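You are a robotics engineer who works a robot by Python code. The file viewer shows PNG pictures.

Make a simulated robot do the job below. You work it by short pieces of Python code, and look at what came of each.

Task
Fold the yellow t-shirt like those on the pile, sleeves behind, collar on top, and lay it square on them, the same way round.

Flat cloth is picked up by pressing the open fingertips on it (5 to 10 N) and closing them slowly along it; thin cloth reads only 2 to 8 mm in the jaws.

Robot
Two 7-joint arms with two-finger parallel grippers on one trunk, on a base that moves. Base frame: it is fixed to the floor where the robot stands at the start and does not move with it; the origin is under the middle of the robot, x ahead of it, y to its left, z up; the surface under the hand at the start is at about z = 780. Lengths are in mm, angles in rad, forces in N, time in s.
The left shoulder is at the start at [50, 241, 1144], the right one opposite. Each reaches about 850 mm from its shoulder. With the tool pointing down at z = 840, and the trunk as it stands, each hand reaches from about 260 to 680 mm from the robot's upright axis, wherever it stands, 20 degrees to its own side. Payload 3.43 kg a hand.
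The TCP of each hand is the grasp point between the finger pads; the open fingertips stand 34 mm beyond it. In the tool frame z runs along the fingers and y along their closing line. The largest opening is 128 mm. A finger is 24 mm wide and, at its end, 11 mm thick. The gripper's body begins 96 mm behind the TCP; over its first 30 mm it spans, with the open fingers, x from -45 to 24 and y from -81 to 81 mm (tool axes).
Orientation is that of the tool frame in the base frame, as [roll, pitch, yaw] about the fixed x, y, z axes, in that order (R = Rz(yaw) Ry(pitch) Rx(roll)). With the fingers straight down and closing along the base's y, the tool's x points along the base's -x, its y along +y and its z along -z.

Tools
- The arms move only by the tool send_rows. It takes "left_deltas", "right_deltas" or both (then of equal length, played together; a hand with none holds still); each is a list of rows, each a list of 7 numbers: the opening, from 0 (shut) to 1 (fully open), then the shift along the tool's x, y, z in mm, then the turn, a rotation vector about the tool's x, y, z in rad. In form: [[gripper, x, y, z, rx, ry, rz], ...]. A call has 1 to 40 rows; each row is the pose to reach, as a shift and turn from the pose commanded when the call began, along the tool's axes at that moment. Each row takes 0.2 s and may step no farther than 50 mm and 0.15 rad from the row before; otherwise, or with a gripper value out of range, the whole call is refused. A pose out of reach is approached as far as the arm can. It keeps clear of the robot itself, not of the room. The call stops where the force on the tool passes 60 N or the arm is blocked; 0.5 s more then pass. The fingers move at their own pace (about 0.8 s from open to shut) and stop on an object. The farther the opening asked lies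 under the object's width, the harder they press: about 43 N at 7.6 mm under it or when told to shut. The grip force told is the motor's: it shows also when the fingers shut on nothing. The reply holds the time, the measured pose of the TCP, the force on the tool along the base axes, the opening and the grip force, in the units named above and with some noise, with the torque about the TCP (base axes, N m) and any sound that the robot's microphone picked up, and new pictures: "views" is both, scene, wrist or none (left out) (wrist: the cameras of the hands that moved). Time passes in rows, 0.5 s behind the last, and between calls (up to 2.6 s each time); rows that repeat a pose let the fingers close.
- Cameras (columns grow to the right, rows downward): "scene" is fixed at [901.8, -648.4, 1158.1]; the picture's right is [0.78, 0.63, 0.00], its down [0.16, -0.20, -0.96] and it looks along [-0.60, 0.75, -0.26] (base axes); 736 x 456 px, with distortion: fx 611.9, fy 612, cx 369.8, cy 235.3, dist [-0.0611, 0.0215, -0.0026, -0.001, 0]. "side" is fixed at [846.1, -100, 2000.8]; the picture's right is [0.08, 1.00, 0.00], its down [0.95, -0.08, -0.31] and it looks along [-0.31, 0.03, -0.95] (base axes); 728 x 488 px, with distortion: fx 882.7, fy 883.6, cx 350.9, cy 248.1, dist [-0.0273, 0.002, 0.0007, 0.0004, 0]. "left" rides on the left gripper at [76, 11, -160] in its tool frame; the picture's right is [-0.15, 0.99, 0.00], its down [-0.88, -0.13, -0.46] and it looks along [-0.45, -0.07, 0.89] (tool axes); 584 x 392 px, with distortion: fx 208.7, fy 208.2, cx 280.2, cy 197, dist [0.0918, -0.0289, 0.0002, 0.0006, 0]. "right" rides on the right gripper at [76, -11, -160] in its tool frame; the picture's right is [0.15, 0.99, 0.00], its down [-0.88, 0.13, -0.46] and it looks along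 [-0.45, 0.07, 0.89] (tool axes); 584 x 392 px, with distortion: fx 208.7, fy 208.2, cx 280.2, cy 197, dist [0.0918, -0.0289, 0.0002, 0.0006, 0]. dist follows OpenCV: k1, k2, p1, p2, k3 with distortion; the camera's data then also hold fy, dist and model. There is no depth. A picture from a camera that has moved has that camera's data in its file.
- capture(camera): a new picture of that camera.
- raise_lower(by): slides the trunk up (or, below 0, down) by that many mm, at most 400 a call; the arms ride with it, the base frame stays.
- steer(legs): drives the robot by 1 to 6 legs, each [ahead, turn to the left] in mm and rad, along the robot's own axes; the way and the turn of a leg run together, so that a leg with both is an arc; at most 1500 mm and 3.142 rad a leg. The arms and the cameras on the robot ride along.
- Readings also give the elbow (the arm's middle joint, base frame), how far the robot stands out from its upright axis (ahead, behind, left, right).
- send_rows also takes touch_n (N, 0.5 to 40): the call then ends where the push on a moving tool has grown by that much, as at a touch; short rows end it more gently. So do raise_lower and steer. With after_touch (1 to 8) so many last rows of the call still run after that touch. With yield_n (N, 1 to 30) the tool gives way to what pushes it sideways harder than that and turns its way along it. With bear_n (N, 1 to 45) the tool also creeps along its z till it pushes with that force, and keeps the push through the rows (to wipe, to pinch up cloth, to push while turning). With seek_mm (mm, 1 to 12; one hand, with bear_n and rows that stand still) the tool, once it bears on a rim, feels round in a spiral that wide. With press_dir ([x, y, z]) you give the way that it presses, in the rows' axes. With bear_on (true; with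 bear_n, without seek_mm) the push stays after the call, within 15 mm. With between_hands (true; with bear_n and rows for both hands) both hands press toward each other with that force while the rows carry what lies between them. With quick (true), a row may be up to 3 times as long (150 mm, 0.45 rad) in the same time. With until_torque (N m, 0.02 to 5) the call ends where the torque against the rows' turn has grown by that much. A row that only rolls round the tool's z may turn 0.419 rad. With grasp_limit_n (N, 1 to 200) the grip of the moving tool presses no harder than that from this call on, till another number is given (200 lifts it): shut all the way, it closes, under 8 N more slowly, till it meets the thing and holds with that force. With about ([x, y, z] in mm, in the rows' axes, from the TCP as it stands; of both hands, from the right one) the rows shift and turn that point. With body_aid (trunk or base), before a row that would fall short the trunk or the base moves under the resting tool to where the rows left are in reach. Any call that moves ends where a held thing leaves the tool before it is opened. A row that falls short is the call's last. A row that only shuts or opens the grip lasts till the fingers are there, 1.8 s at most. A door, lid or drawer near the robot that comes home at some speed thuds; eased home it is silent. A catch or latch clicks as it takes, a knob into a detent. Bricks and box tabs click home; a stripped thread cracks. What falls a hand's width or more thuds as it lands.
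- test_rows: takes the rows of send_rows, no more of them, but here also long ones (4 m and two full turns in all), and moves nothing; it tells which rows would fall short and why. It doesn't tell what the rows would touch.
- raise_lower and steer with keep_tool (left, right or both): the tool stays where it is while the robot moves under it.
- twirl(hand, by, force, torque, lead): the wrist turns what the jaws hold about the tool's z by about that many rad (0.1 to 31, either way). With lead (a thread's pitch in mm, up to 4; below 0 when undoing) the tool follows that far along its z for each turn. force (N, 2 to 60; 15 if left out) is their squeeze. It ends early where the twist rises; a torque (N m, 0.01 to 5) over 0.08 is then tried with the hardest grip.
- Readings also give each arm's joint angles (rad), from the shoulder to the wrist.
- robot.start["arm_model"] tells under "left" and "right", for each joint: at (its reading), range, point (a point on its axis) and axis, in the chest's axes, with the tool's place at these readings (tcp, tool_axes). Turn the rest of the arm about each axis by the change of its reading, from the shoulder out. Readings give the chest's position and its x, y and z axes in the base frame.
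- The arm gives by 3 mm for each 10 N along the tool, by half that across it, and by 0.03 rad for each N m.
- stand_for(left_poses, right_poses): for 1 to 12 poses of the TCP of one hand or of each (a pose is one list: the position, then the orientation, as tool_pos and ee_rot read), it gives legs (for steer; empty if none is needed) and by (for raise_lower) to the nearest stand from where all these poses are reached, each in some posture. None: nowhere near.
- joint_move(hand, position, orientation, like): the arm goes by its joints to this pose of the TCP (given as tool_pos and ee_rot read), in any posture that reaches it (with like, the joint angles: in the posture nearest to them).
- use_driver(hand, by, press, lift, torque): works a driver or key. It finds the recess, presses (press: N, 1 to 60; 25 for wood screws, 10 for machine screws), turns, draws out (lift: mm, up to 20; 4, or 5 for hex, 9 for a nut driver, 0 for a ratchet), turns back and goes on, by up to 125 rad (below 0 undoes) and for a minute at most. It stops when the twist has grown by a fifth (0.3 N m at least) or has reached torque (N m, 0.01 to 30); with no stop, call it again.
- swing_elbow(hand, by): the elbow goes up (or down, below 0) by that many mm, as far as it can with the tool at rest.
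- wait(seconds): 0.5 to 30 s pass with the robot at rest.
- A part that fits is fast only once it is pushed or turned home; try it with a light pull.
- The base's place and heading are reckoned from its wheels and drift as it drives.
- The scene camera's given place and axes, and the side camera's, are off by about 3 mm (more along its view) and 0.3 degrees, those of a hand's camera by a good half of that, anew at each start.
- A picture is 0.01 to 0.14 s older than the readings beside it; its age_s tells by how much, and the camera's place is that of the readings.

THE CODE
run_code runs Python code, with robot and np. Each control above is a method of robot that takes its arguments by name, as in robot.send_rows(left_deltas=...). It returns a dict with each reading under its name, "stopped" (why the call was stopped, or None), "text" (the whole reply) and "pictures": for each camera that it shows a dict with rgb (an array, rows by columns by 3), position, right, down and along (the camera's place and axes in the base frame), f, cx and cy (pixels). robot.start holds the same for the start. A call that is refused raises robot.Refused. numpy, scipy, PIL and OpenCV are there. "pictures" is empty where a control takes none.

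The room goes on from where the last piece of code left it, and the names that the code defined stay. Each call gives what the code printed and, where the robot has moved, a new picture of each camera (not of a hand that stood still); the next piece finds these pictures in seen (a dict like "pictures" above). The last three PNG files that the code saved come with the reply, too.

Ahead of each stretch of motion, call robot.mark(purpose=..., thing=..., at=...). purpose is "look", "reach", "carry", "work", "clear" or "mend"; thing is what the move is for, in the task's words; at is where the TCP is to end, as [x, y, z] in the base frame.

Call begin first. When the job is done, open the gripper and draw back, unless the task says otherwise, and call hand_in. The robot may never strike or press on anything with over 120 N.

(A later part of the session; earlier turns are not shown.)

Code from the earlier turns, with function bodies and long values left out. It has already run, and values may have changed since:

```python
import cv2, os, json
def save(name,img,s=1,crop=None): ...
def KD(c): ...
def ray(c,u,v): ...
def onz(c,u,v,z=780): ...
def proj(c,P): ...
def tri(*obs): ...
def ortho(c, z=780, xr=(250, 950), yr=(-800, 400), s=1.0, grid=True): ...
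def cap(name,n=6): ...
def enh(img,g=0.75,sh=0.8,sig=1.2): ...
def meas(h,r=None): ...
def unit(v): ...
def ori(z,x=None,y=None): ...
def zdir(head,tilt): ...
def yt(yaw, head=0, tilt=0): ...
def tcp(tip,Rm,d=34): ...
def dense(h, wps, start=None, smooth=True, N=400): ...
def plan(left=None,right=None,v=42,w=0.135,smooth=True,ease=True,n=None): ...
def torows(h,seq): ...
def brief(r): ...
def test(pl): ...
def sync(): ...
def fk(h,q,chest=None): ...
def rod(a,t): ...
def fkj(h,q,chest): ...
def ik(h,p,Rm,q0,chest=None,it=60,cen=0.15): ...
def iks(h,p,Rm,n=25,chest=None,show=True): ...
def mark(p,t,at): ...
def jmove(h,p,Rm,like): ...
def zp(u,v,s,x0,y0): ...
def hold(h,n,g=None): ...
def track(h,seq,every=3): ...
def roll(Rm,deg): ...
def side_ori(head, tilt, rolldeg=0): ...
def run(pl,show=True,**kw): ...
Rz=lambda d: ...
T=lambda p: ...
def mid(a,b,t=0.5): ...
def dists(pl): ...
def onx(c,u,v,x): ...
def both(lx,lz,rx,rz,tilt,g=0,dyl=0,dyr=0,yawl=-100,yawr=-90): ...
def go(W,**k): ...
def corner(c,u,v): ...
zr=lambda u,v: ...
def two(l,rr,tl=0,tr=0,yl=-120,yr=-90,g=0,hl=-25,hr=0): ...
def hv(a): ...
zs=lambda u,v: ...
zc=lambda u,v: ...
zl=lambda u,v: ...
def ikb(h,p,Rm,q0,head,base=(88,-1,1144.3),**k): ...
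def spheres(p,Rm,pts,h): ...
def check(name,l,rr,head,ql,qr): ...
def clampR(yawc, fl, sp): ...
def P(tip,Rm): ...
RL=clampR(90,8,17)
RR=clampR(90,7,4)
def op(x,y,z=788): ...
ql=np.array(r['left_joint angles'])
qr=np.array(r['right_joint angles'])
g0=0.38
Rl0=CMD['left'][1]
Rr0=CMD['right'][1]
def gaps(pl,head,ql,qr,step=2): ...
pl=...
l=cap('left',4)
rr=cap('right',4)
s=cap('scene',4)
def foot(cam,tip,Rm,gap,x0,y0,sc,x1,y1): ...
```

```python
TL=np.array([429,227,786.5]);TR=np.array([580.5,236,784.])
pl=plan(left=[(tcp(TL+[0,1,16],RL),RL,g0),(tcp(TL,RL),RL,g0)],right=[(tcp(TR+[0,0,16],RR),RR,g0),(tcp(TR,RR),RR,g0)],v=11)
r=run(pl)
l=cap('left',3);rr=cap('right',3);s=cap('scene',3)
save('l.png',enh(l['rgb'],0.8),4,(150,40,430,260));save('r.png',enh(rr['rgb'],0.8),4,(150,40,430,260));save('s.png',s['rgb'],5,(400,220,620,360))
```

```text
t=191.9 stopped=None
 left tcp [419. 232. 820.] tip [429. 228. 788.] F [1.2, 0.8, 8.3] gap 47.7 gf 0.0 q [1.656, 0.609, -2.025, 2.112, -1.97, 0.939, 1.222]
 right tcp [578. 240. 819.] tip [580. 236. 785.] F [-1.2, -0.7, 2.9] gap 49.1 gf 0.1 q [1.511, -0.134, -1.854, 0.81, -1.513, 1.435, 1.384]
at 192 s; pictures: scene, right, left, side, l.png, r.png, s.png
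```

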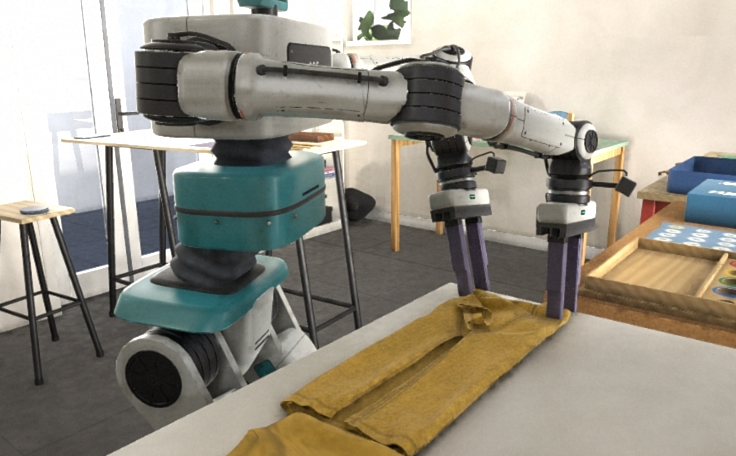

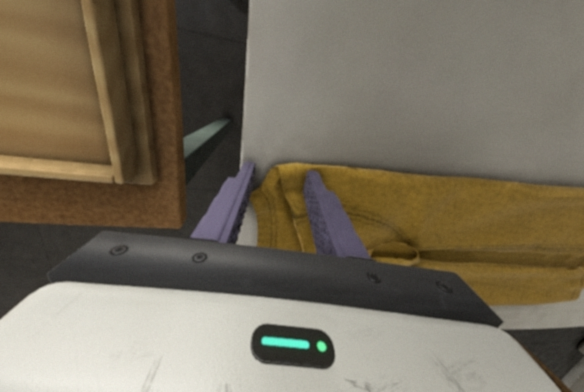

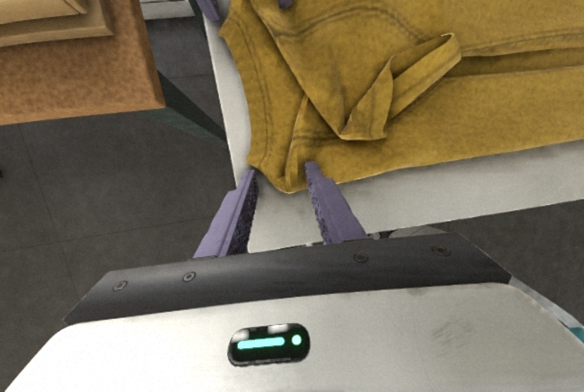

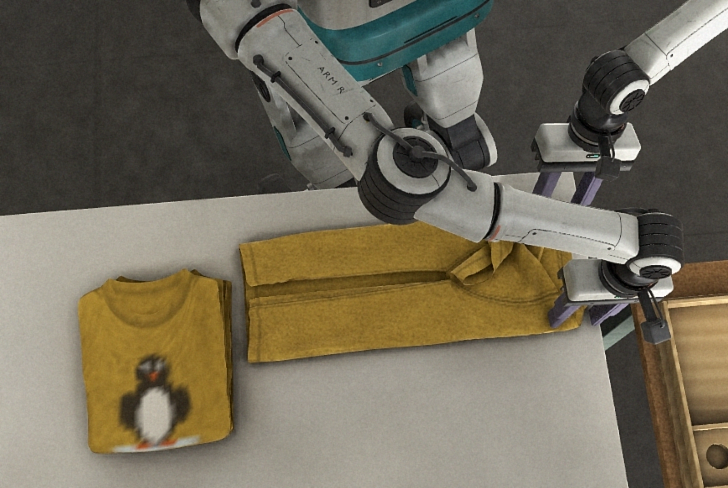

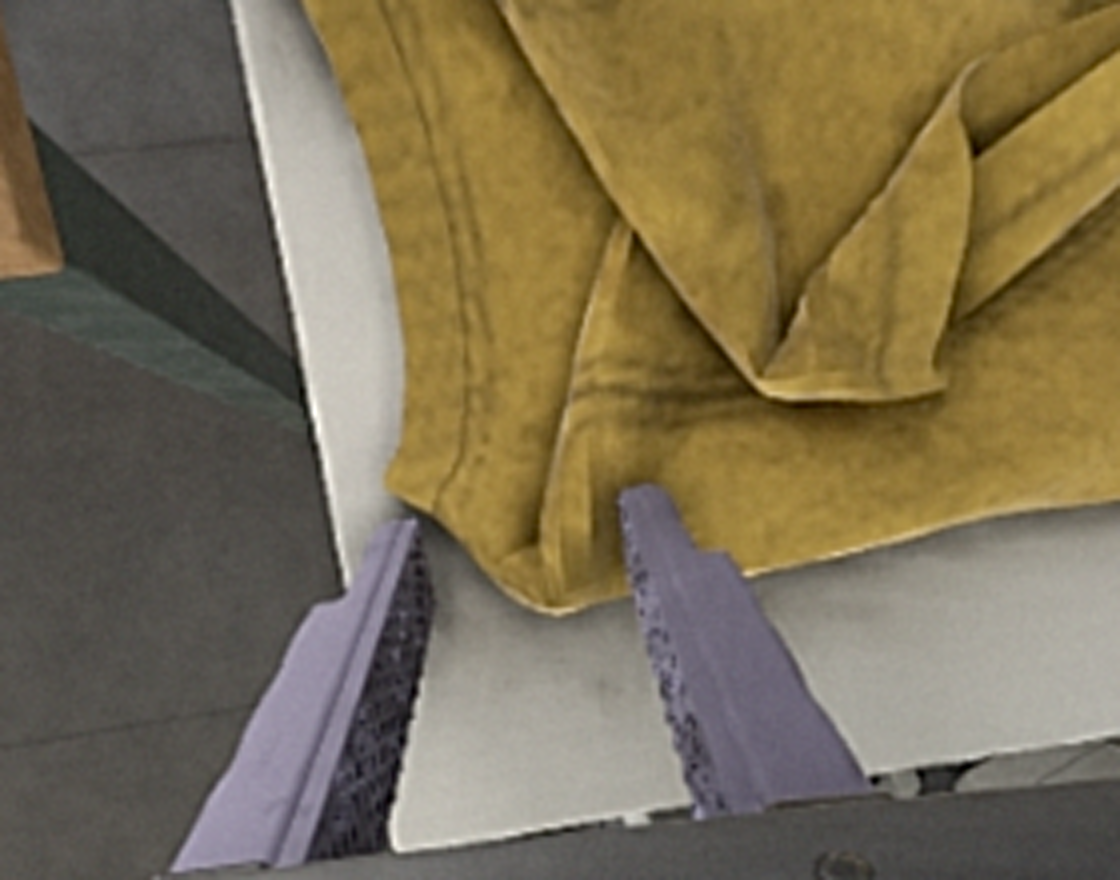

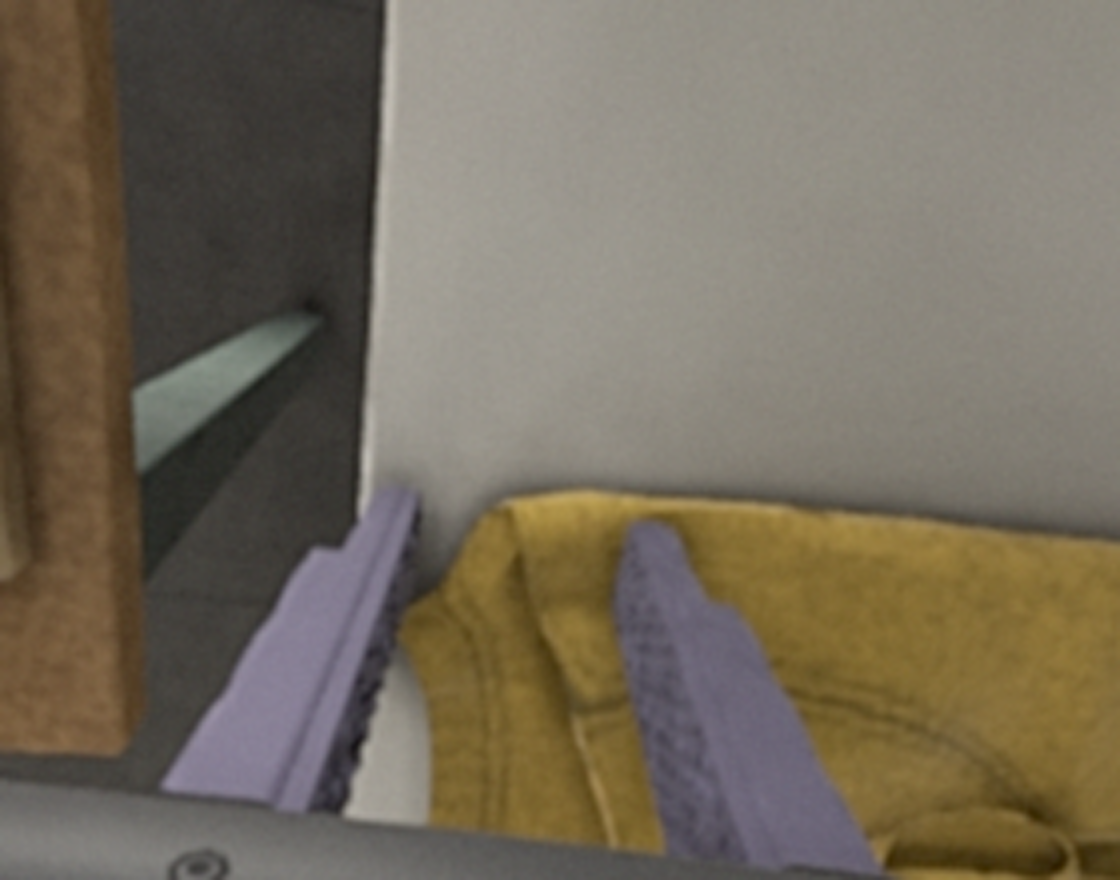

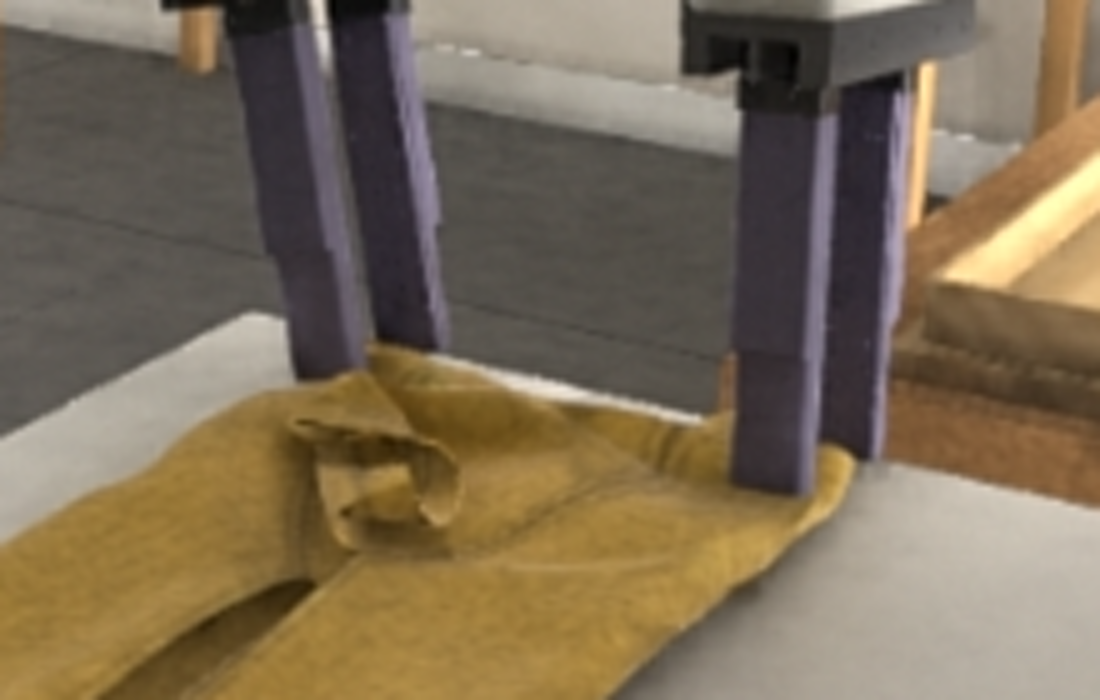

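```python
mark('work','yellow t-shirt (pinch shoulder corners)',tcp(TL+[0,-9,0],RL))
n=11
pl={'left':[(tcp(TL+np.array([0,-9,-1.5])*(i/n),RL),RL,g0*(1-i/n)) for i in range(1,n+1)],
    'right':[(tcp(TR+np.array([0,-7,-1.8])*(i/n),RR),RR,g0*(1-i/n)) for i in range(1,n+1)]}
for h in pl: pl[h]+=[pl[h][-1]]*3
r=run(pl)
l=cap('left',3);rr=cap('right',3);s=cap('scene',3)
save('l.png',enh(l['rgb'],0.8),4,(150,40,430,260));save('r.png',enh(rr['rgb'],0.8),4,(150,40,430,260));save('s.png',s['rgb'],5,(400,220,620,360))
```

```text
t=207.2 stopped=None
 left tcp [418. 222. 819.] tip [429. 218. 786.] F [-0.1, 2.3, 3.4] gap 4.1 gf 15.5 q [1.642, 0.585, -2.014, 2.117, -1.993, 0.955, 1.26]
 right tcp [578. 233. 819.] tip [581. 229. 785.] F [-0.5, -1.2, 6.6] gap 4.1 gf 43.8 q [1.517, -0.106, -1.855, 0.852, -1.515, 1.436, 1.396]
at 207 s; pictures: scene, right, left, side, l.png, r.png, s.png
```

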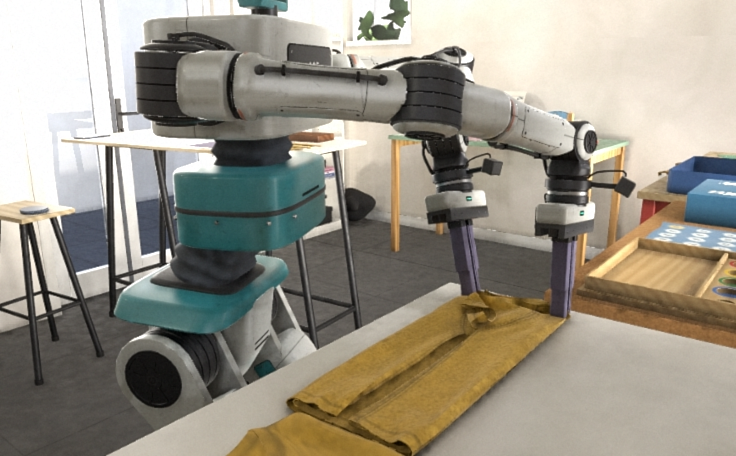

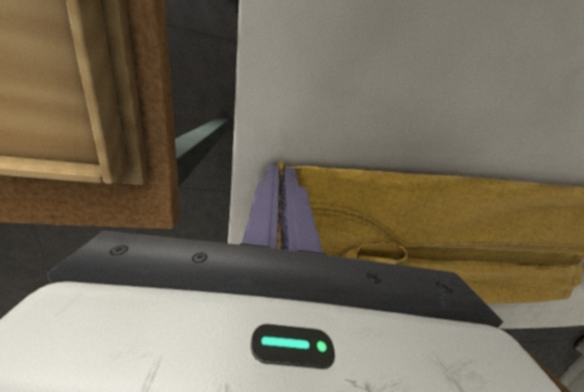

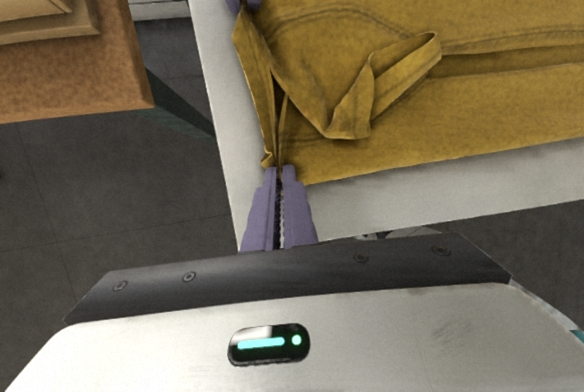

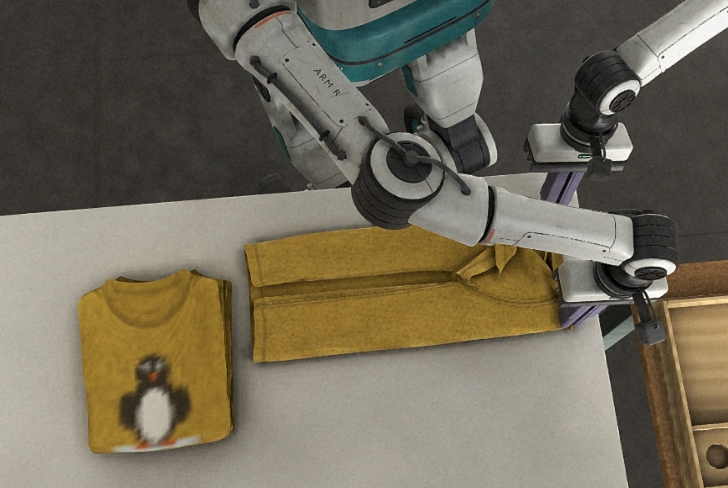

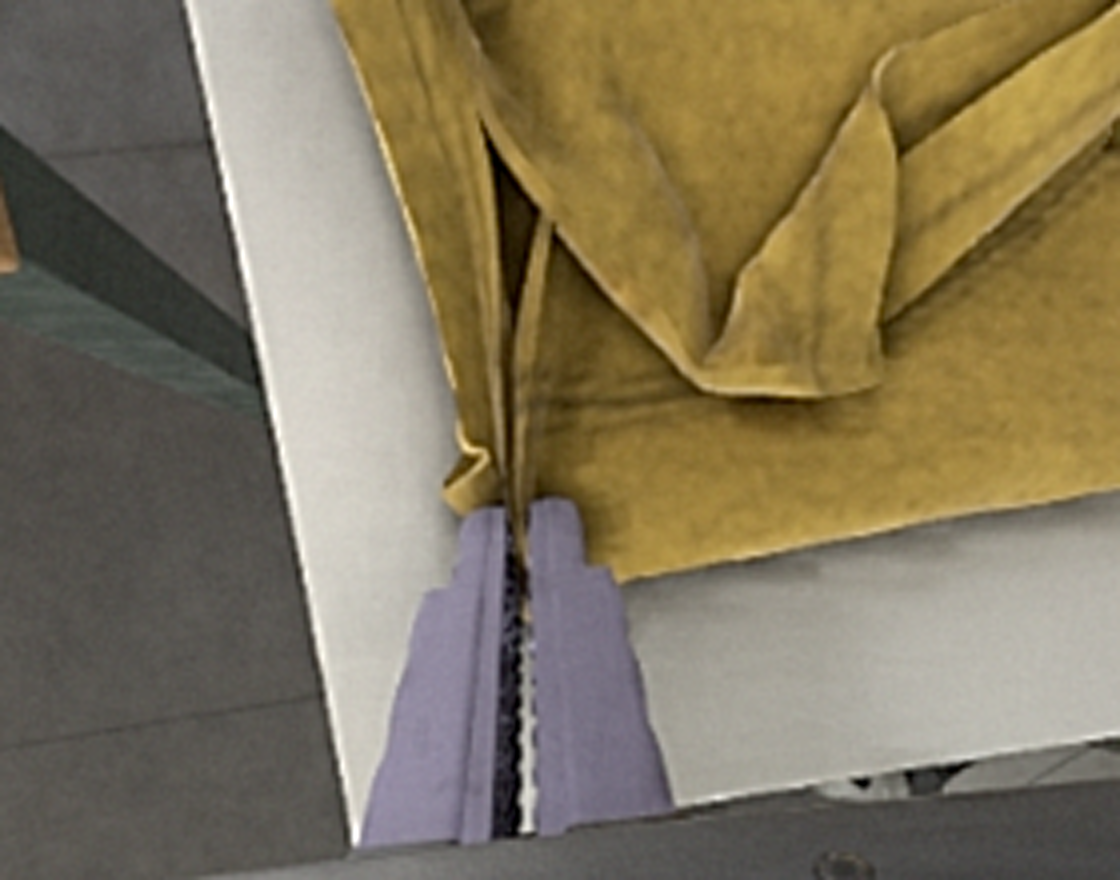

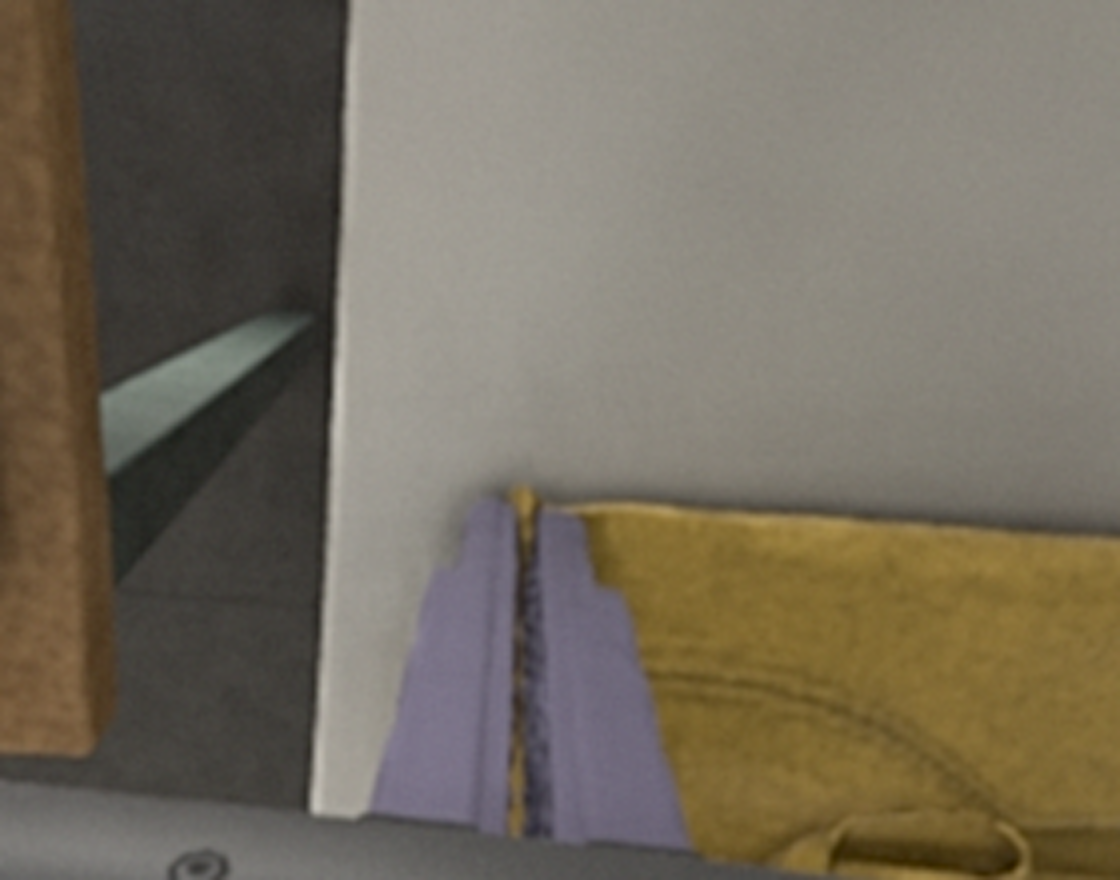

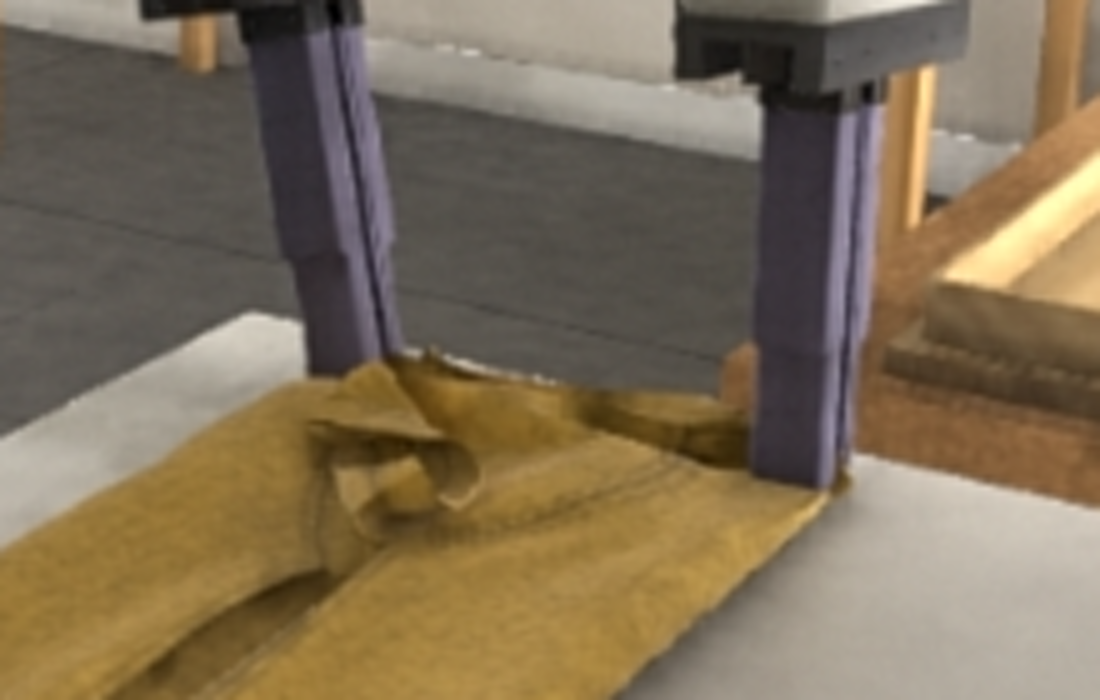

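```python
RL1=clampR(90,0,17);RR1=clampR(90,0,4)
pl=plan(left=[(tcp((429,205,820),RL),RL,0),(tcp((429,110,980),RL1),RL1,0)],right=[(tcp((581,215,820),RR),RR,0),(tcp((581,118,980),RR1),RR1,0)],v=25)
t=test(pl)
if 'every row' in t['text']:
    mark('work','yellow t-shirt (lift the strip by its shoulders)',tcp((429,110,980),RL1))
    r=run(pl)
    l=cap('left',3);rr=cap('right',3);s=cap('scene',3);c=cap('side',3)
    save('s.png',enh(s['rgb'],0.8),3,(220,100,620,456))
```

```text
11 rows: every row is in reach
t=209.8 stopped=None
 left tcp [ 419.  110. 1013.] tip [429. 110. 980.] F [1.2, 1.6, 2.0] gap 3.9 gf 15.4 q [2.021, 0.206, -1.625, 2.028, -1.45, 1.358, 1.396]
 right tcp [ 578.  117. 1015.] tip [581. 117. 981.] F [-0.9, 0.0, -0.3] gap 3.6 gf 43.1 q [1.881, 0.429, -1.663, 1.538, -1.361, 1.618, 1.538]
at 210 s; pictures: scene, right, left, side, s.png
```

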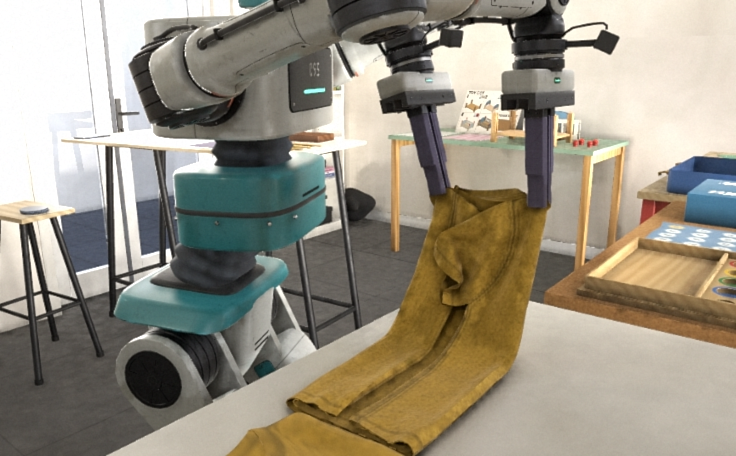

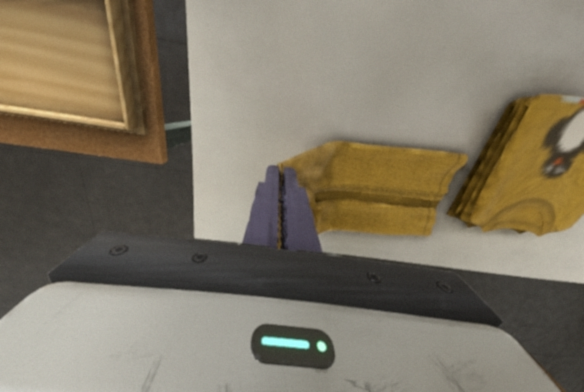

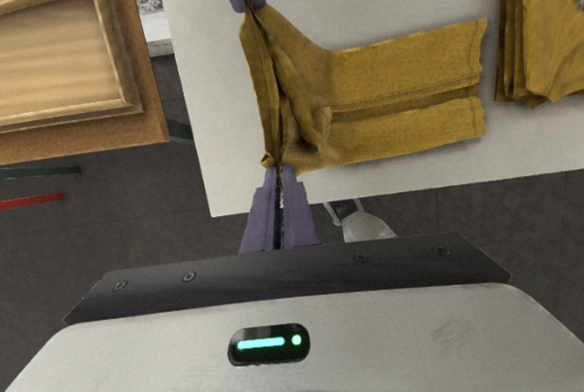

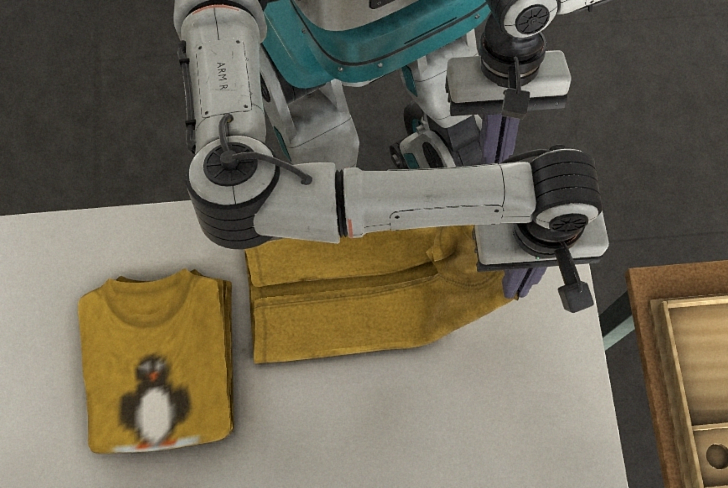

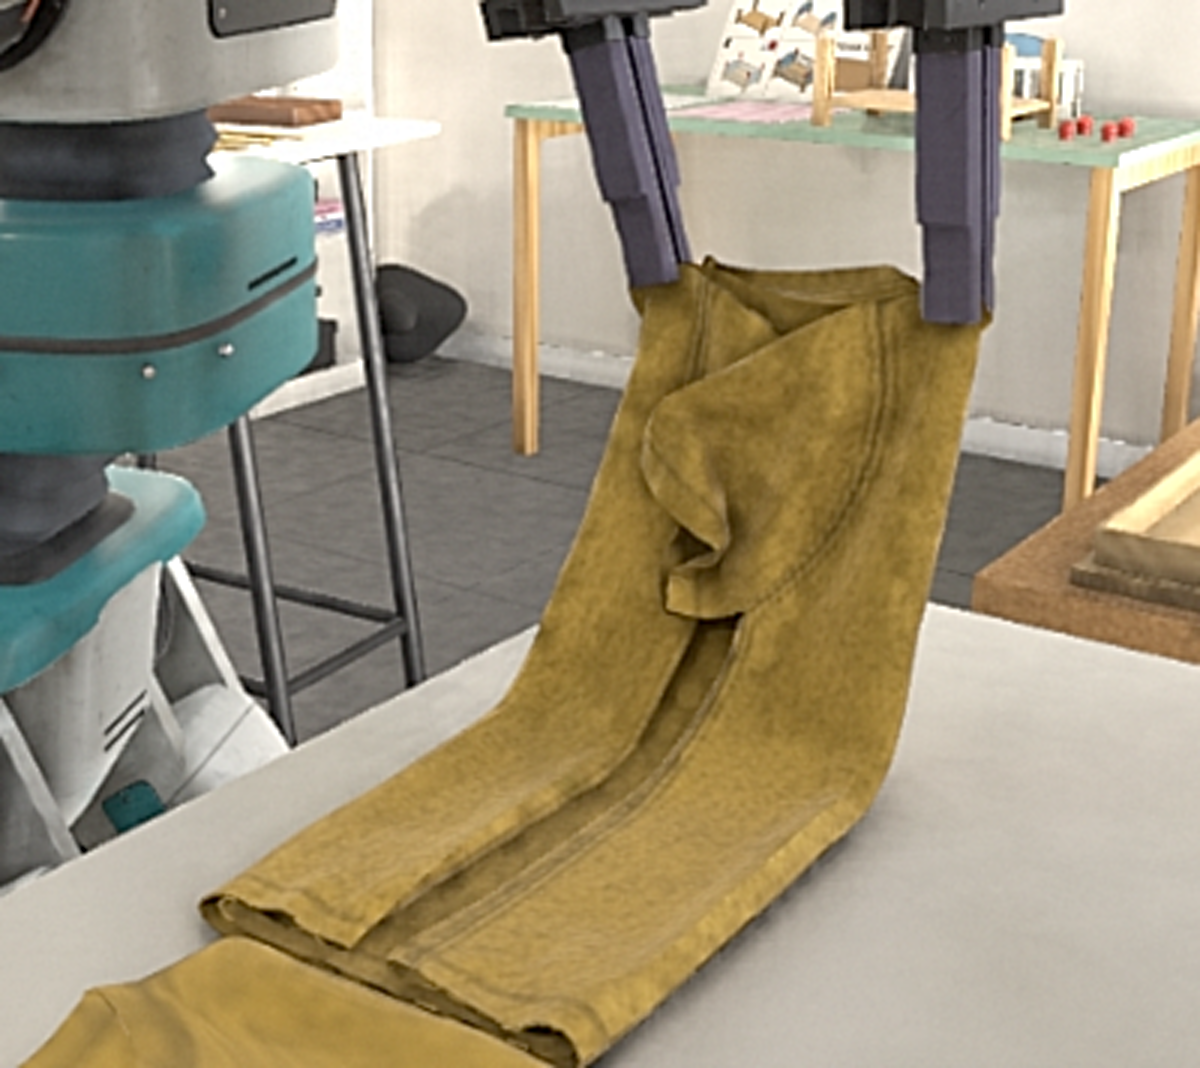

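```python
def pose2(cx,cy,cz,h,lean,half=76.3,dz=0,spl=17,spr=4,g=0,dh=0):
    cc=np.array([cx,cy,cz],float);u=hv(h+90+dh)
    A_=clampR(h,lean,spl);B_=clampR(h,lean,spr)
    return (tcp(cc+half*u-[0,0,dz/2],A_),A_,g),(tcp(cc-half*u+[0,0,dz/2],B_),B_,g)
W=[pose2(520,72,1080,86,-12,dz=3,dh=1),pose2(565,48,1190,68,-32,dz=5),pose2(618,44,1298,47,-50,dz=6)]
pl=go(W,v=28,w=0.11);t=test(pl)
ql=np.array(r['left_joint angles']);qr=np.array(r['right_joint angles'])
gaps(pl,25.1,ql,qr);print(dists(pl))
```

```text
15 rows: every row is in reach
0 gap 44 [ 2.1  0.2 -1.6  2.  -1.4  1.3  1.4] 0.0 [ 2.   0.5 -1.8  1.6 -1.3  1.5  1.5] 0.0
2 gap 44 [ 2.2  0.  -1.6  1.9 -1.3  1.4  1.3] 0.0 [ 2.1  0.6 -1.7  1.6 -1.2  1.5  1.5] 0.0
4 gap 44 [ 2.3 -0.  -1.6  1.7 -1.2  1.5  1.2] 0.0 [ 2.1  0.7 -1.7  1.6 -1.2  1.6  1.5] 0.0
6 gap 44 [ 2.4 -0.1 -1.6  1.6 -1.2  1.6  0.9] 0.0 [ 2.2  0.8 -1.6  1.7 -1.2  1.6  1.6] 0.0
8 gap 45 [ 2.5 -0.2 -1.6  1.4 -1.2  1.7  0.7] 0.0 [ 2.2  0.9 -1.5  1.7 -1.2  1.6  1.6] 0.0
10 gap 43 [ 2.5 -0.2 -1.6  1.3 -1.3  1.7  0.5] 0.0 [ 2.2  1.  -1.4  1.7 -1.3  1.5  1.8] 0.0
12 gap 43 [ 2.6 -0.2 -1.6  1.3 -1.4  1.7  0.2] 0.0 [ 2.2  1.  -1.4  1.7 -1.4  1.5  1.9] 0.0
14 gap 45 [ 2.5 -0.1 -1.5  1.2 -1.5  1.6  0.1] 0.0 [ 2.3  1.  -1.3  1.7 -1.5  1.5  2. ] 0.0
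14 gap 45 [ 2.5 -0.1 -1.5  1.2 -1.5  1.6  0.1] 0.0 [ 2.3  1.  -1.3  1.7 -1.5  1.5  2. ] 0.0
[153, 153, 153, 153, 153, 153, 153, 153, 153, 152, 152, 152, 152, 152, 153]
None
at 210 s; pictures: scene, side
```

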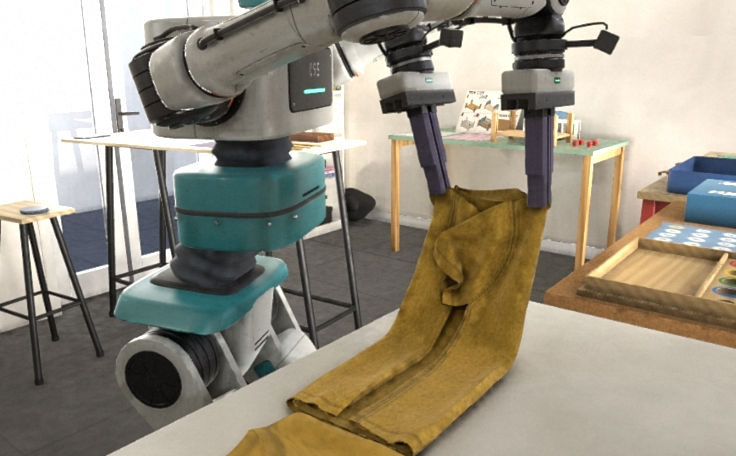

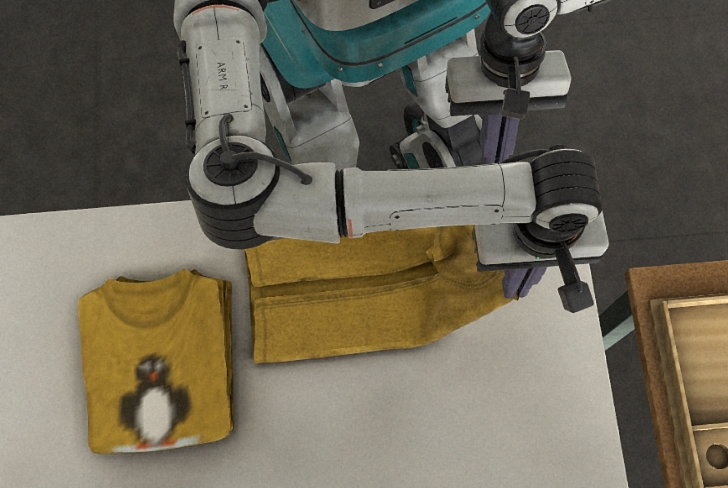

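```python
pl=go(W,v=22,w=0.09)
mark('carry','yellow t-shirt',W[-1][0][0])
r=run(pl)
l=cap('left',2);rr=cap('right',2);s=cap('scene',2);c=cap('side',2)
save('s.png',enh(s['rgb'],0.8),2.5,(300,0,700,456))
```

```text
t=214.4 stopped=None
 left tcp [ 538.   84. 1316.] tip [ 562.   96. 1295.] F [0.1, 1.8, 0.6] gap 3.8 gf 14.8 q [2.522, -0.141, -1.518, 1.243, -1.545, 1.627, 0.058]
 right tcp [ 654.  -26. 1323.] tip [ 674.   -8. 1301.] F [-3.1, 0.8, 0.3] gap 3.5 gf 43.4 q [2.288, 0.977, -1.363, 1.674, -1.47, 1.529, 2.011]
at 216 s; pictures: scene, right, left, side, s.png
```

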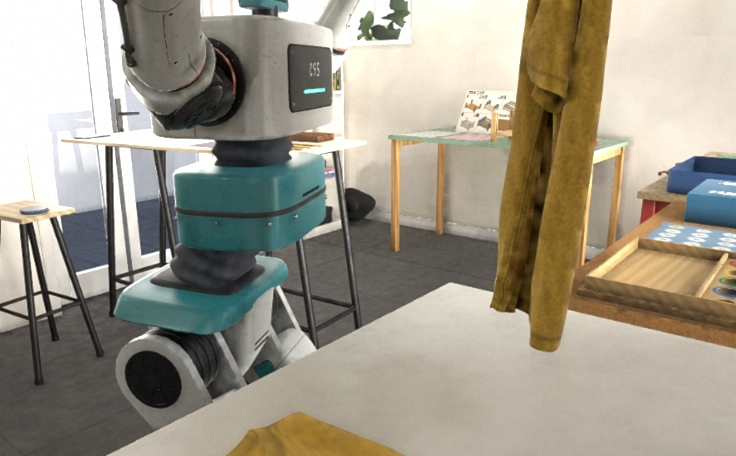

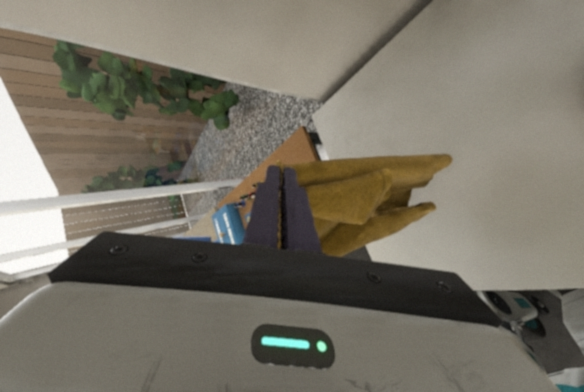

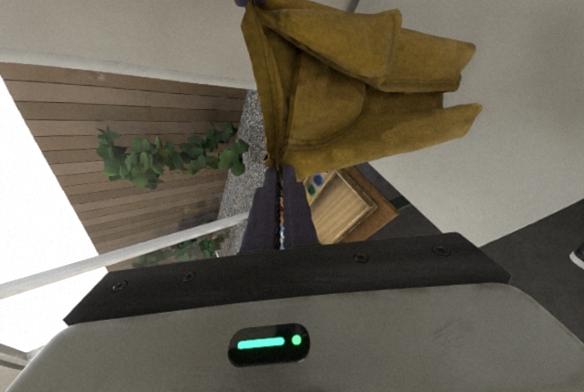

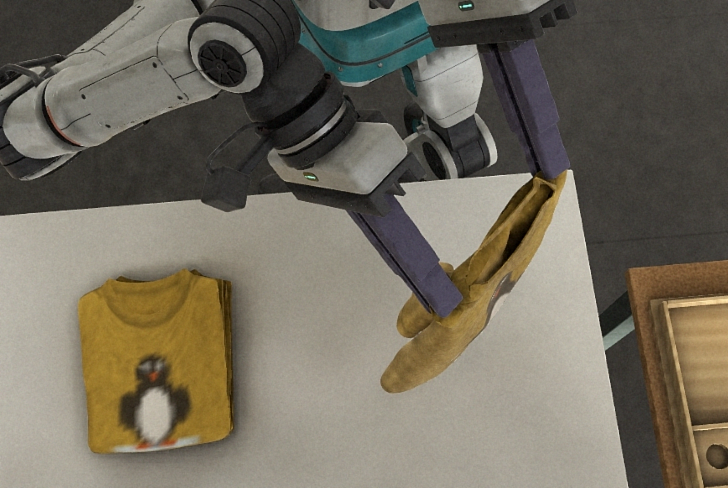

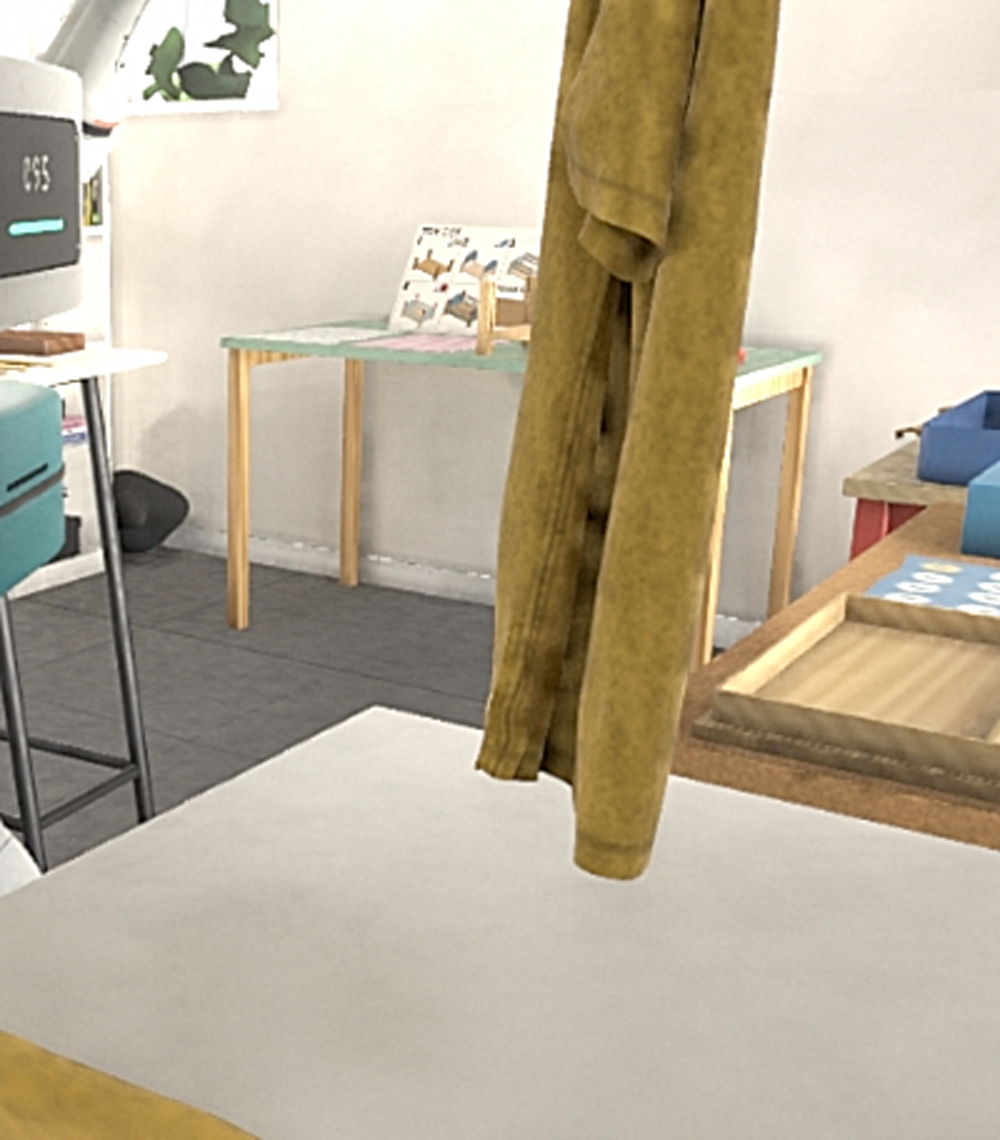

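```python
l=cap('left',6);rr=cap('right',6);s=cap('scene',6);c=cap('side',6)
save('l.png',enh(l['rgb'],0.6),5,(230,0,500,190));save('r.png',enh(rr['rgb'],0.6),6,(270,130,470,270))
a=cv2.resize(enh(c['rgb'],0.7)[160:410,360:580],None,fx=4,fy=4,interpolation=cv2.INTER_CUBIC)
b=cv2.resize(enh(s['rgb'],0.6)[120:370,470:610],None,fx=4,fy=4,interpolation=cv2.INTER_CUBIC)
save('c.png',np.hstack([a,b]))
```

```text
at 216 s; pictures: l.png, r.png, c.png
```

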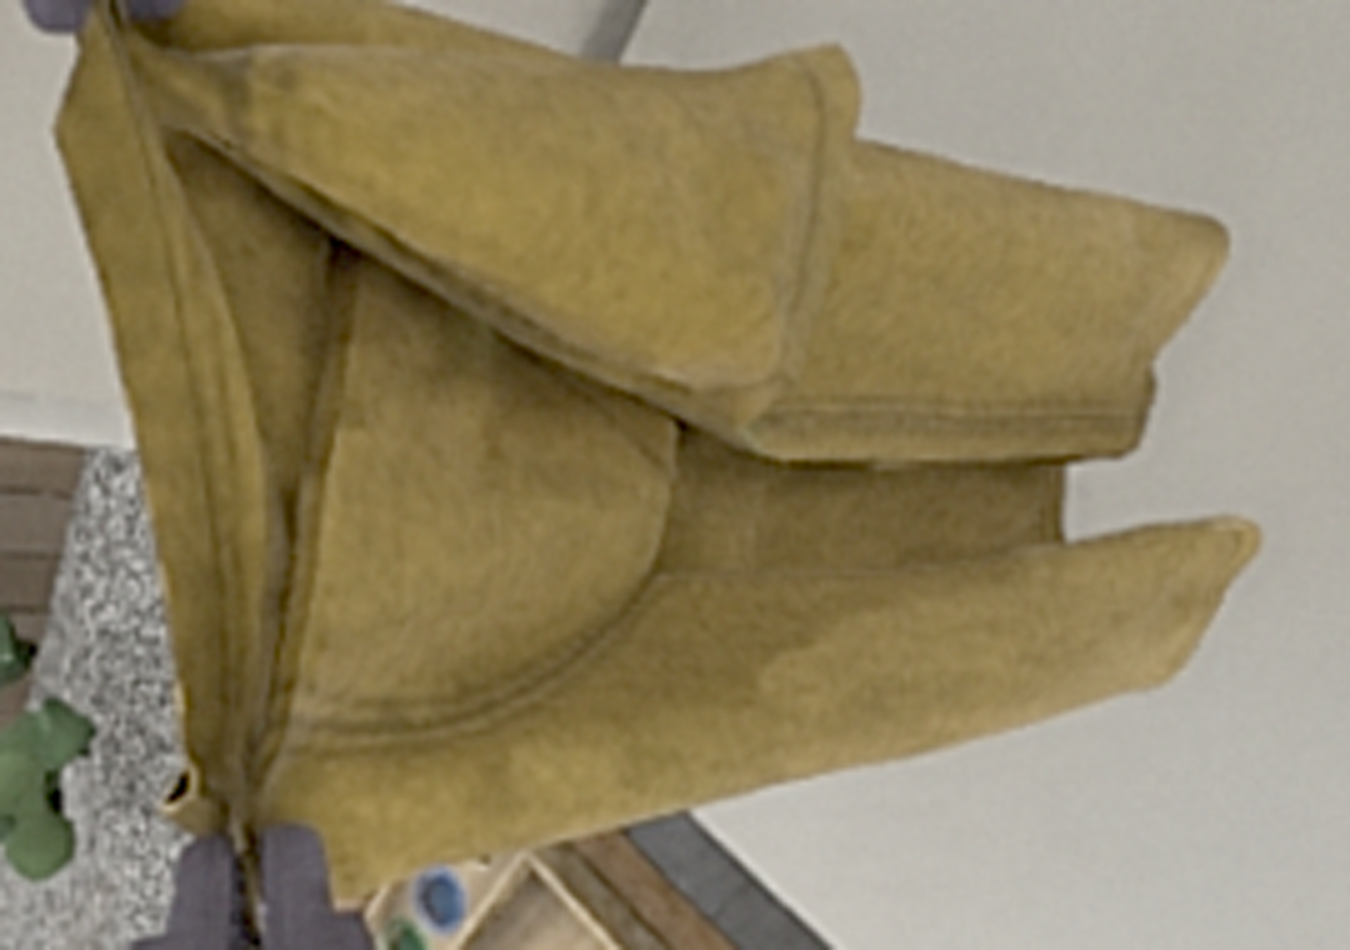

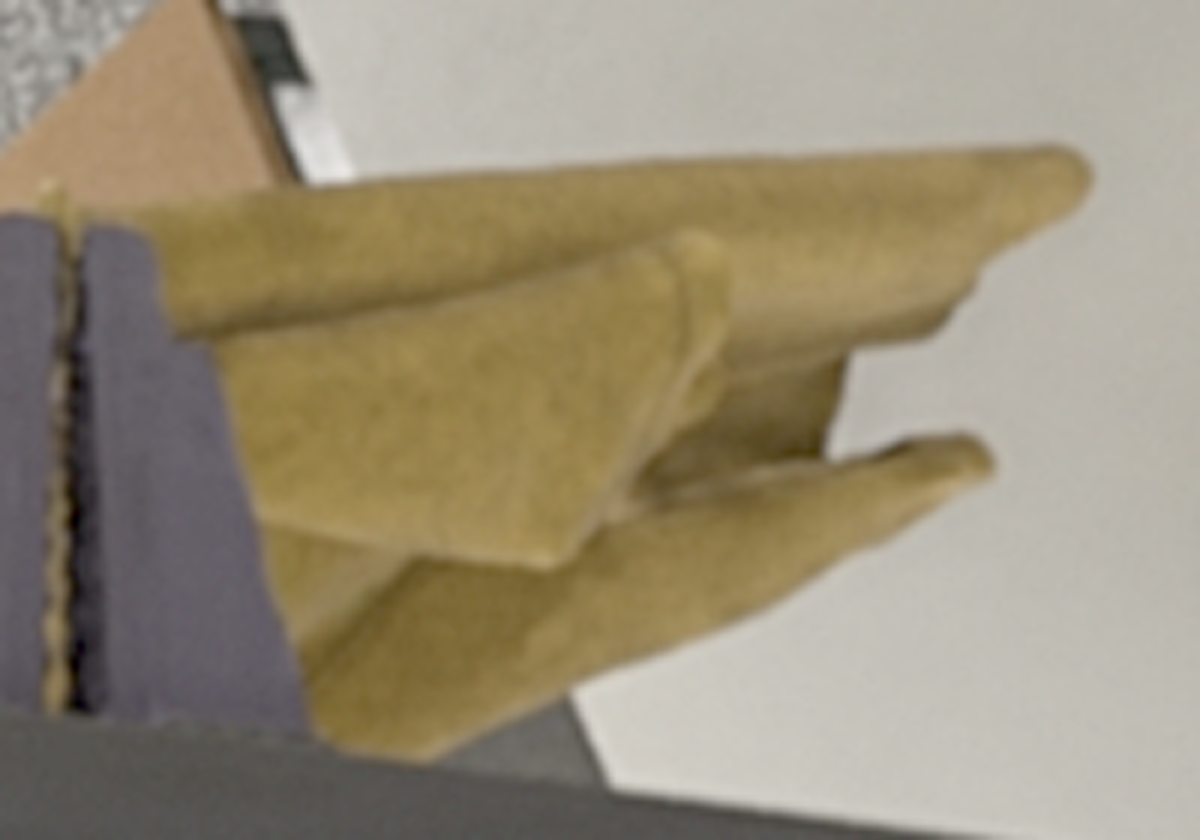

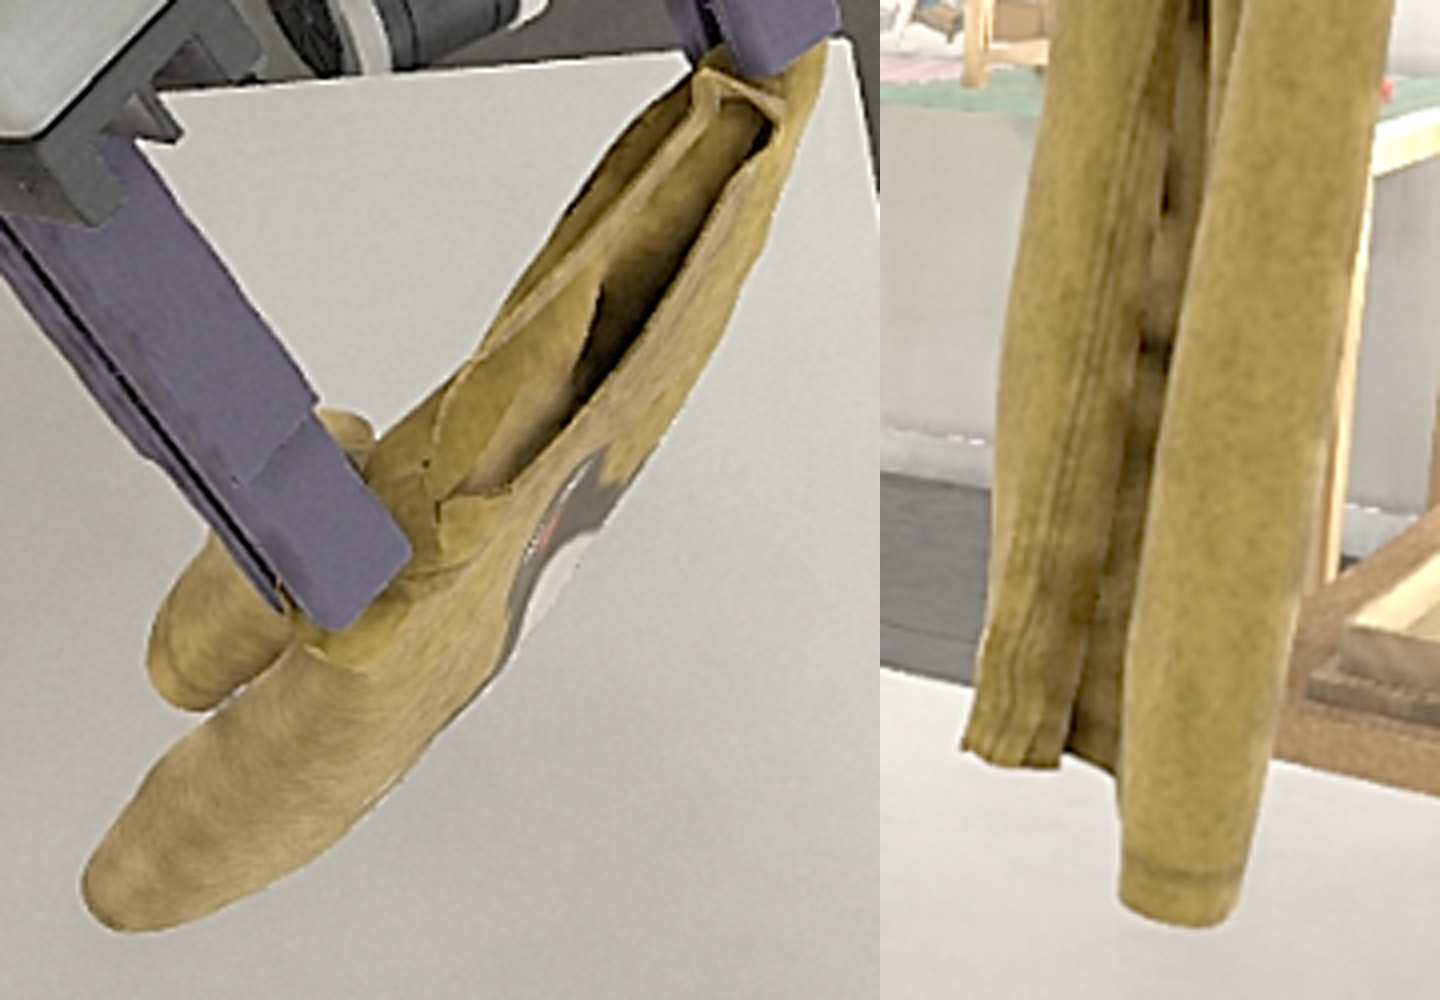

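```python
print('far',tri((s,*zp(1170-880,925,4,470,120)),(c,*zp(95,910,4,360,160)),(l,*zp(1222,235,5,230,0)),(rr,*zp(1088,170,6,270,130))))
print('near tip',tri((s,*zp(963-880,745,4,470,120)),(c,*zp(160,690,4,360,160)),(l,*zp(1258,535,5,230,0)),(rr,*zp(995,462,6,270,130))))
Z=862
def loc(p): d=p[:2]-np.array([618,44]);return (round(float(d@hv(47)[:2])),round(float(d@hv(137)[:2])))
for nm,cam,pts,sc,x0,y0 in[('l',l,[(1195,215),(1228,240),(1155,360),(1140,445),(1062,470),(1065,540),(1230,517),(1258,535),(1225,590),(1170,683)],5,230,0),
    ('r',rr,[(1060,147),(1093,175),(980,272),(940,325),(848,355),(830,455),(960,437),(995,462),(930,495)],6,270,130),
    ('c',c,[(82,880),(110,925),(160,932),(240,895),(148,660),(185,710),(240,685)],4,360,160),
    ('s',s,[(83,745),(110,765),(180,768),(185,745),(240,775),(240,900),(310,927),(352,912)],4,470,120)]:
    print(nm,[loc(onz(cam,*zp(*p,sc,x0,y0),Z)) for p in pts])
ims=[ortho(k,Z,(480,760),(-100,180),2.5) for k in(l,rr,c,s)]
save('o.png',enh(np.vstack([np.hstack(ims[:2]),np.hstack(ims[2:])]),0.7))
```

```text
far (array([659.1, -43.5, 851.7]), [4.3, 4.3, 5.1, 3.1])
near tip (array([574.7,   4.9, 868.2]), [4.6, 29.0, 14.5, 12.5])
l [(-36, -96), (-45, -83), (-26, -52), (-22, -24), (2, -23), (0, 4), (-48, 10), (-56, 19), (-47, 36), (-33, 67)]
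r [(-30, -94), (-42, -87), (-24, -46), (-20, -23), (4, -2), (-5, 40), (-41, 15), (-54, 19), (-41, 40)]
c [(-41, -89), (-25, -95), (-11, -87), (2, -61), (-69, -18), (-49, -24), (-40, -6)]
s [(-52, 30), (-49, 12), (-28, 6), (-19, 25), (-12, -2), (-47, -89), (-35, -108), (-19, -101)]
at 216 s; pictures: o.png
```

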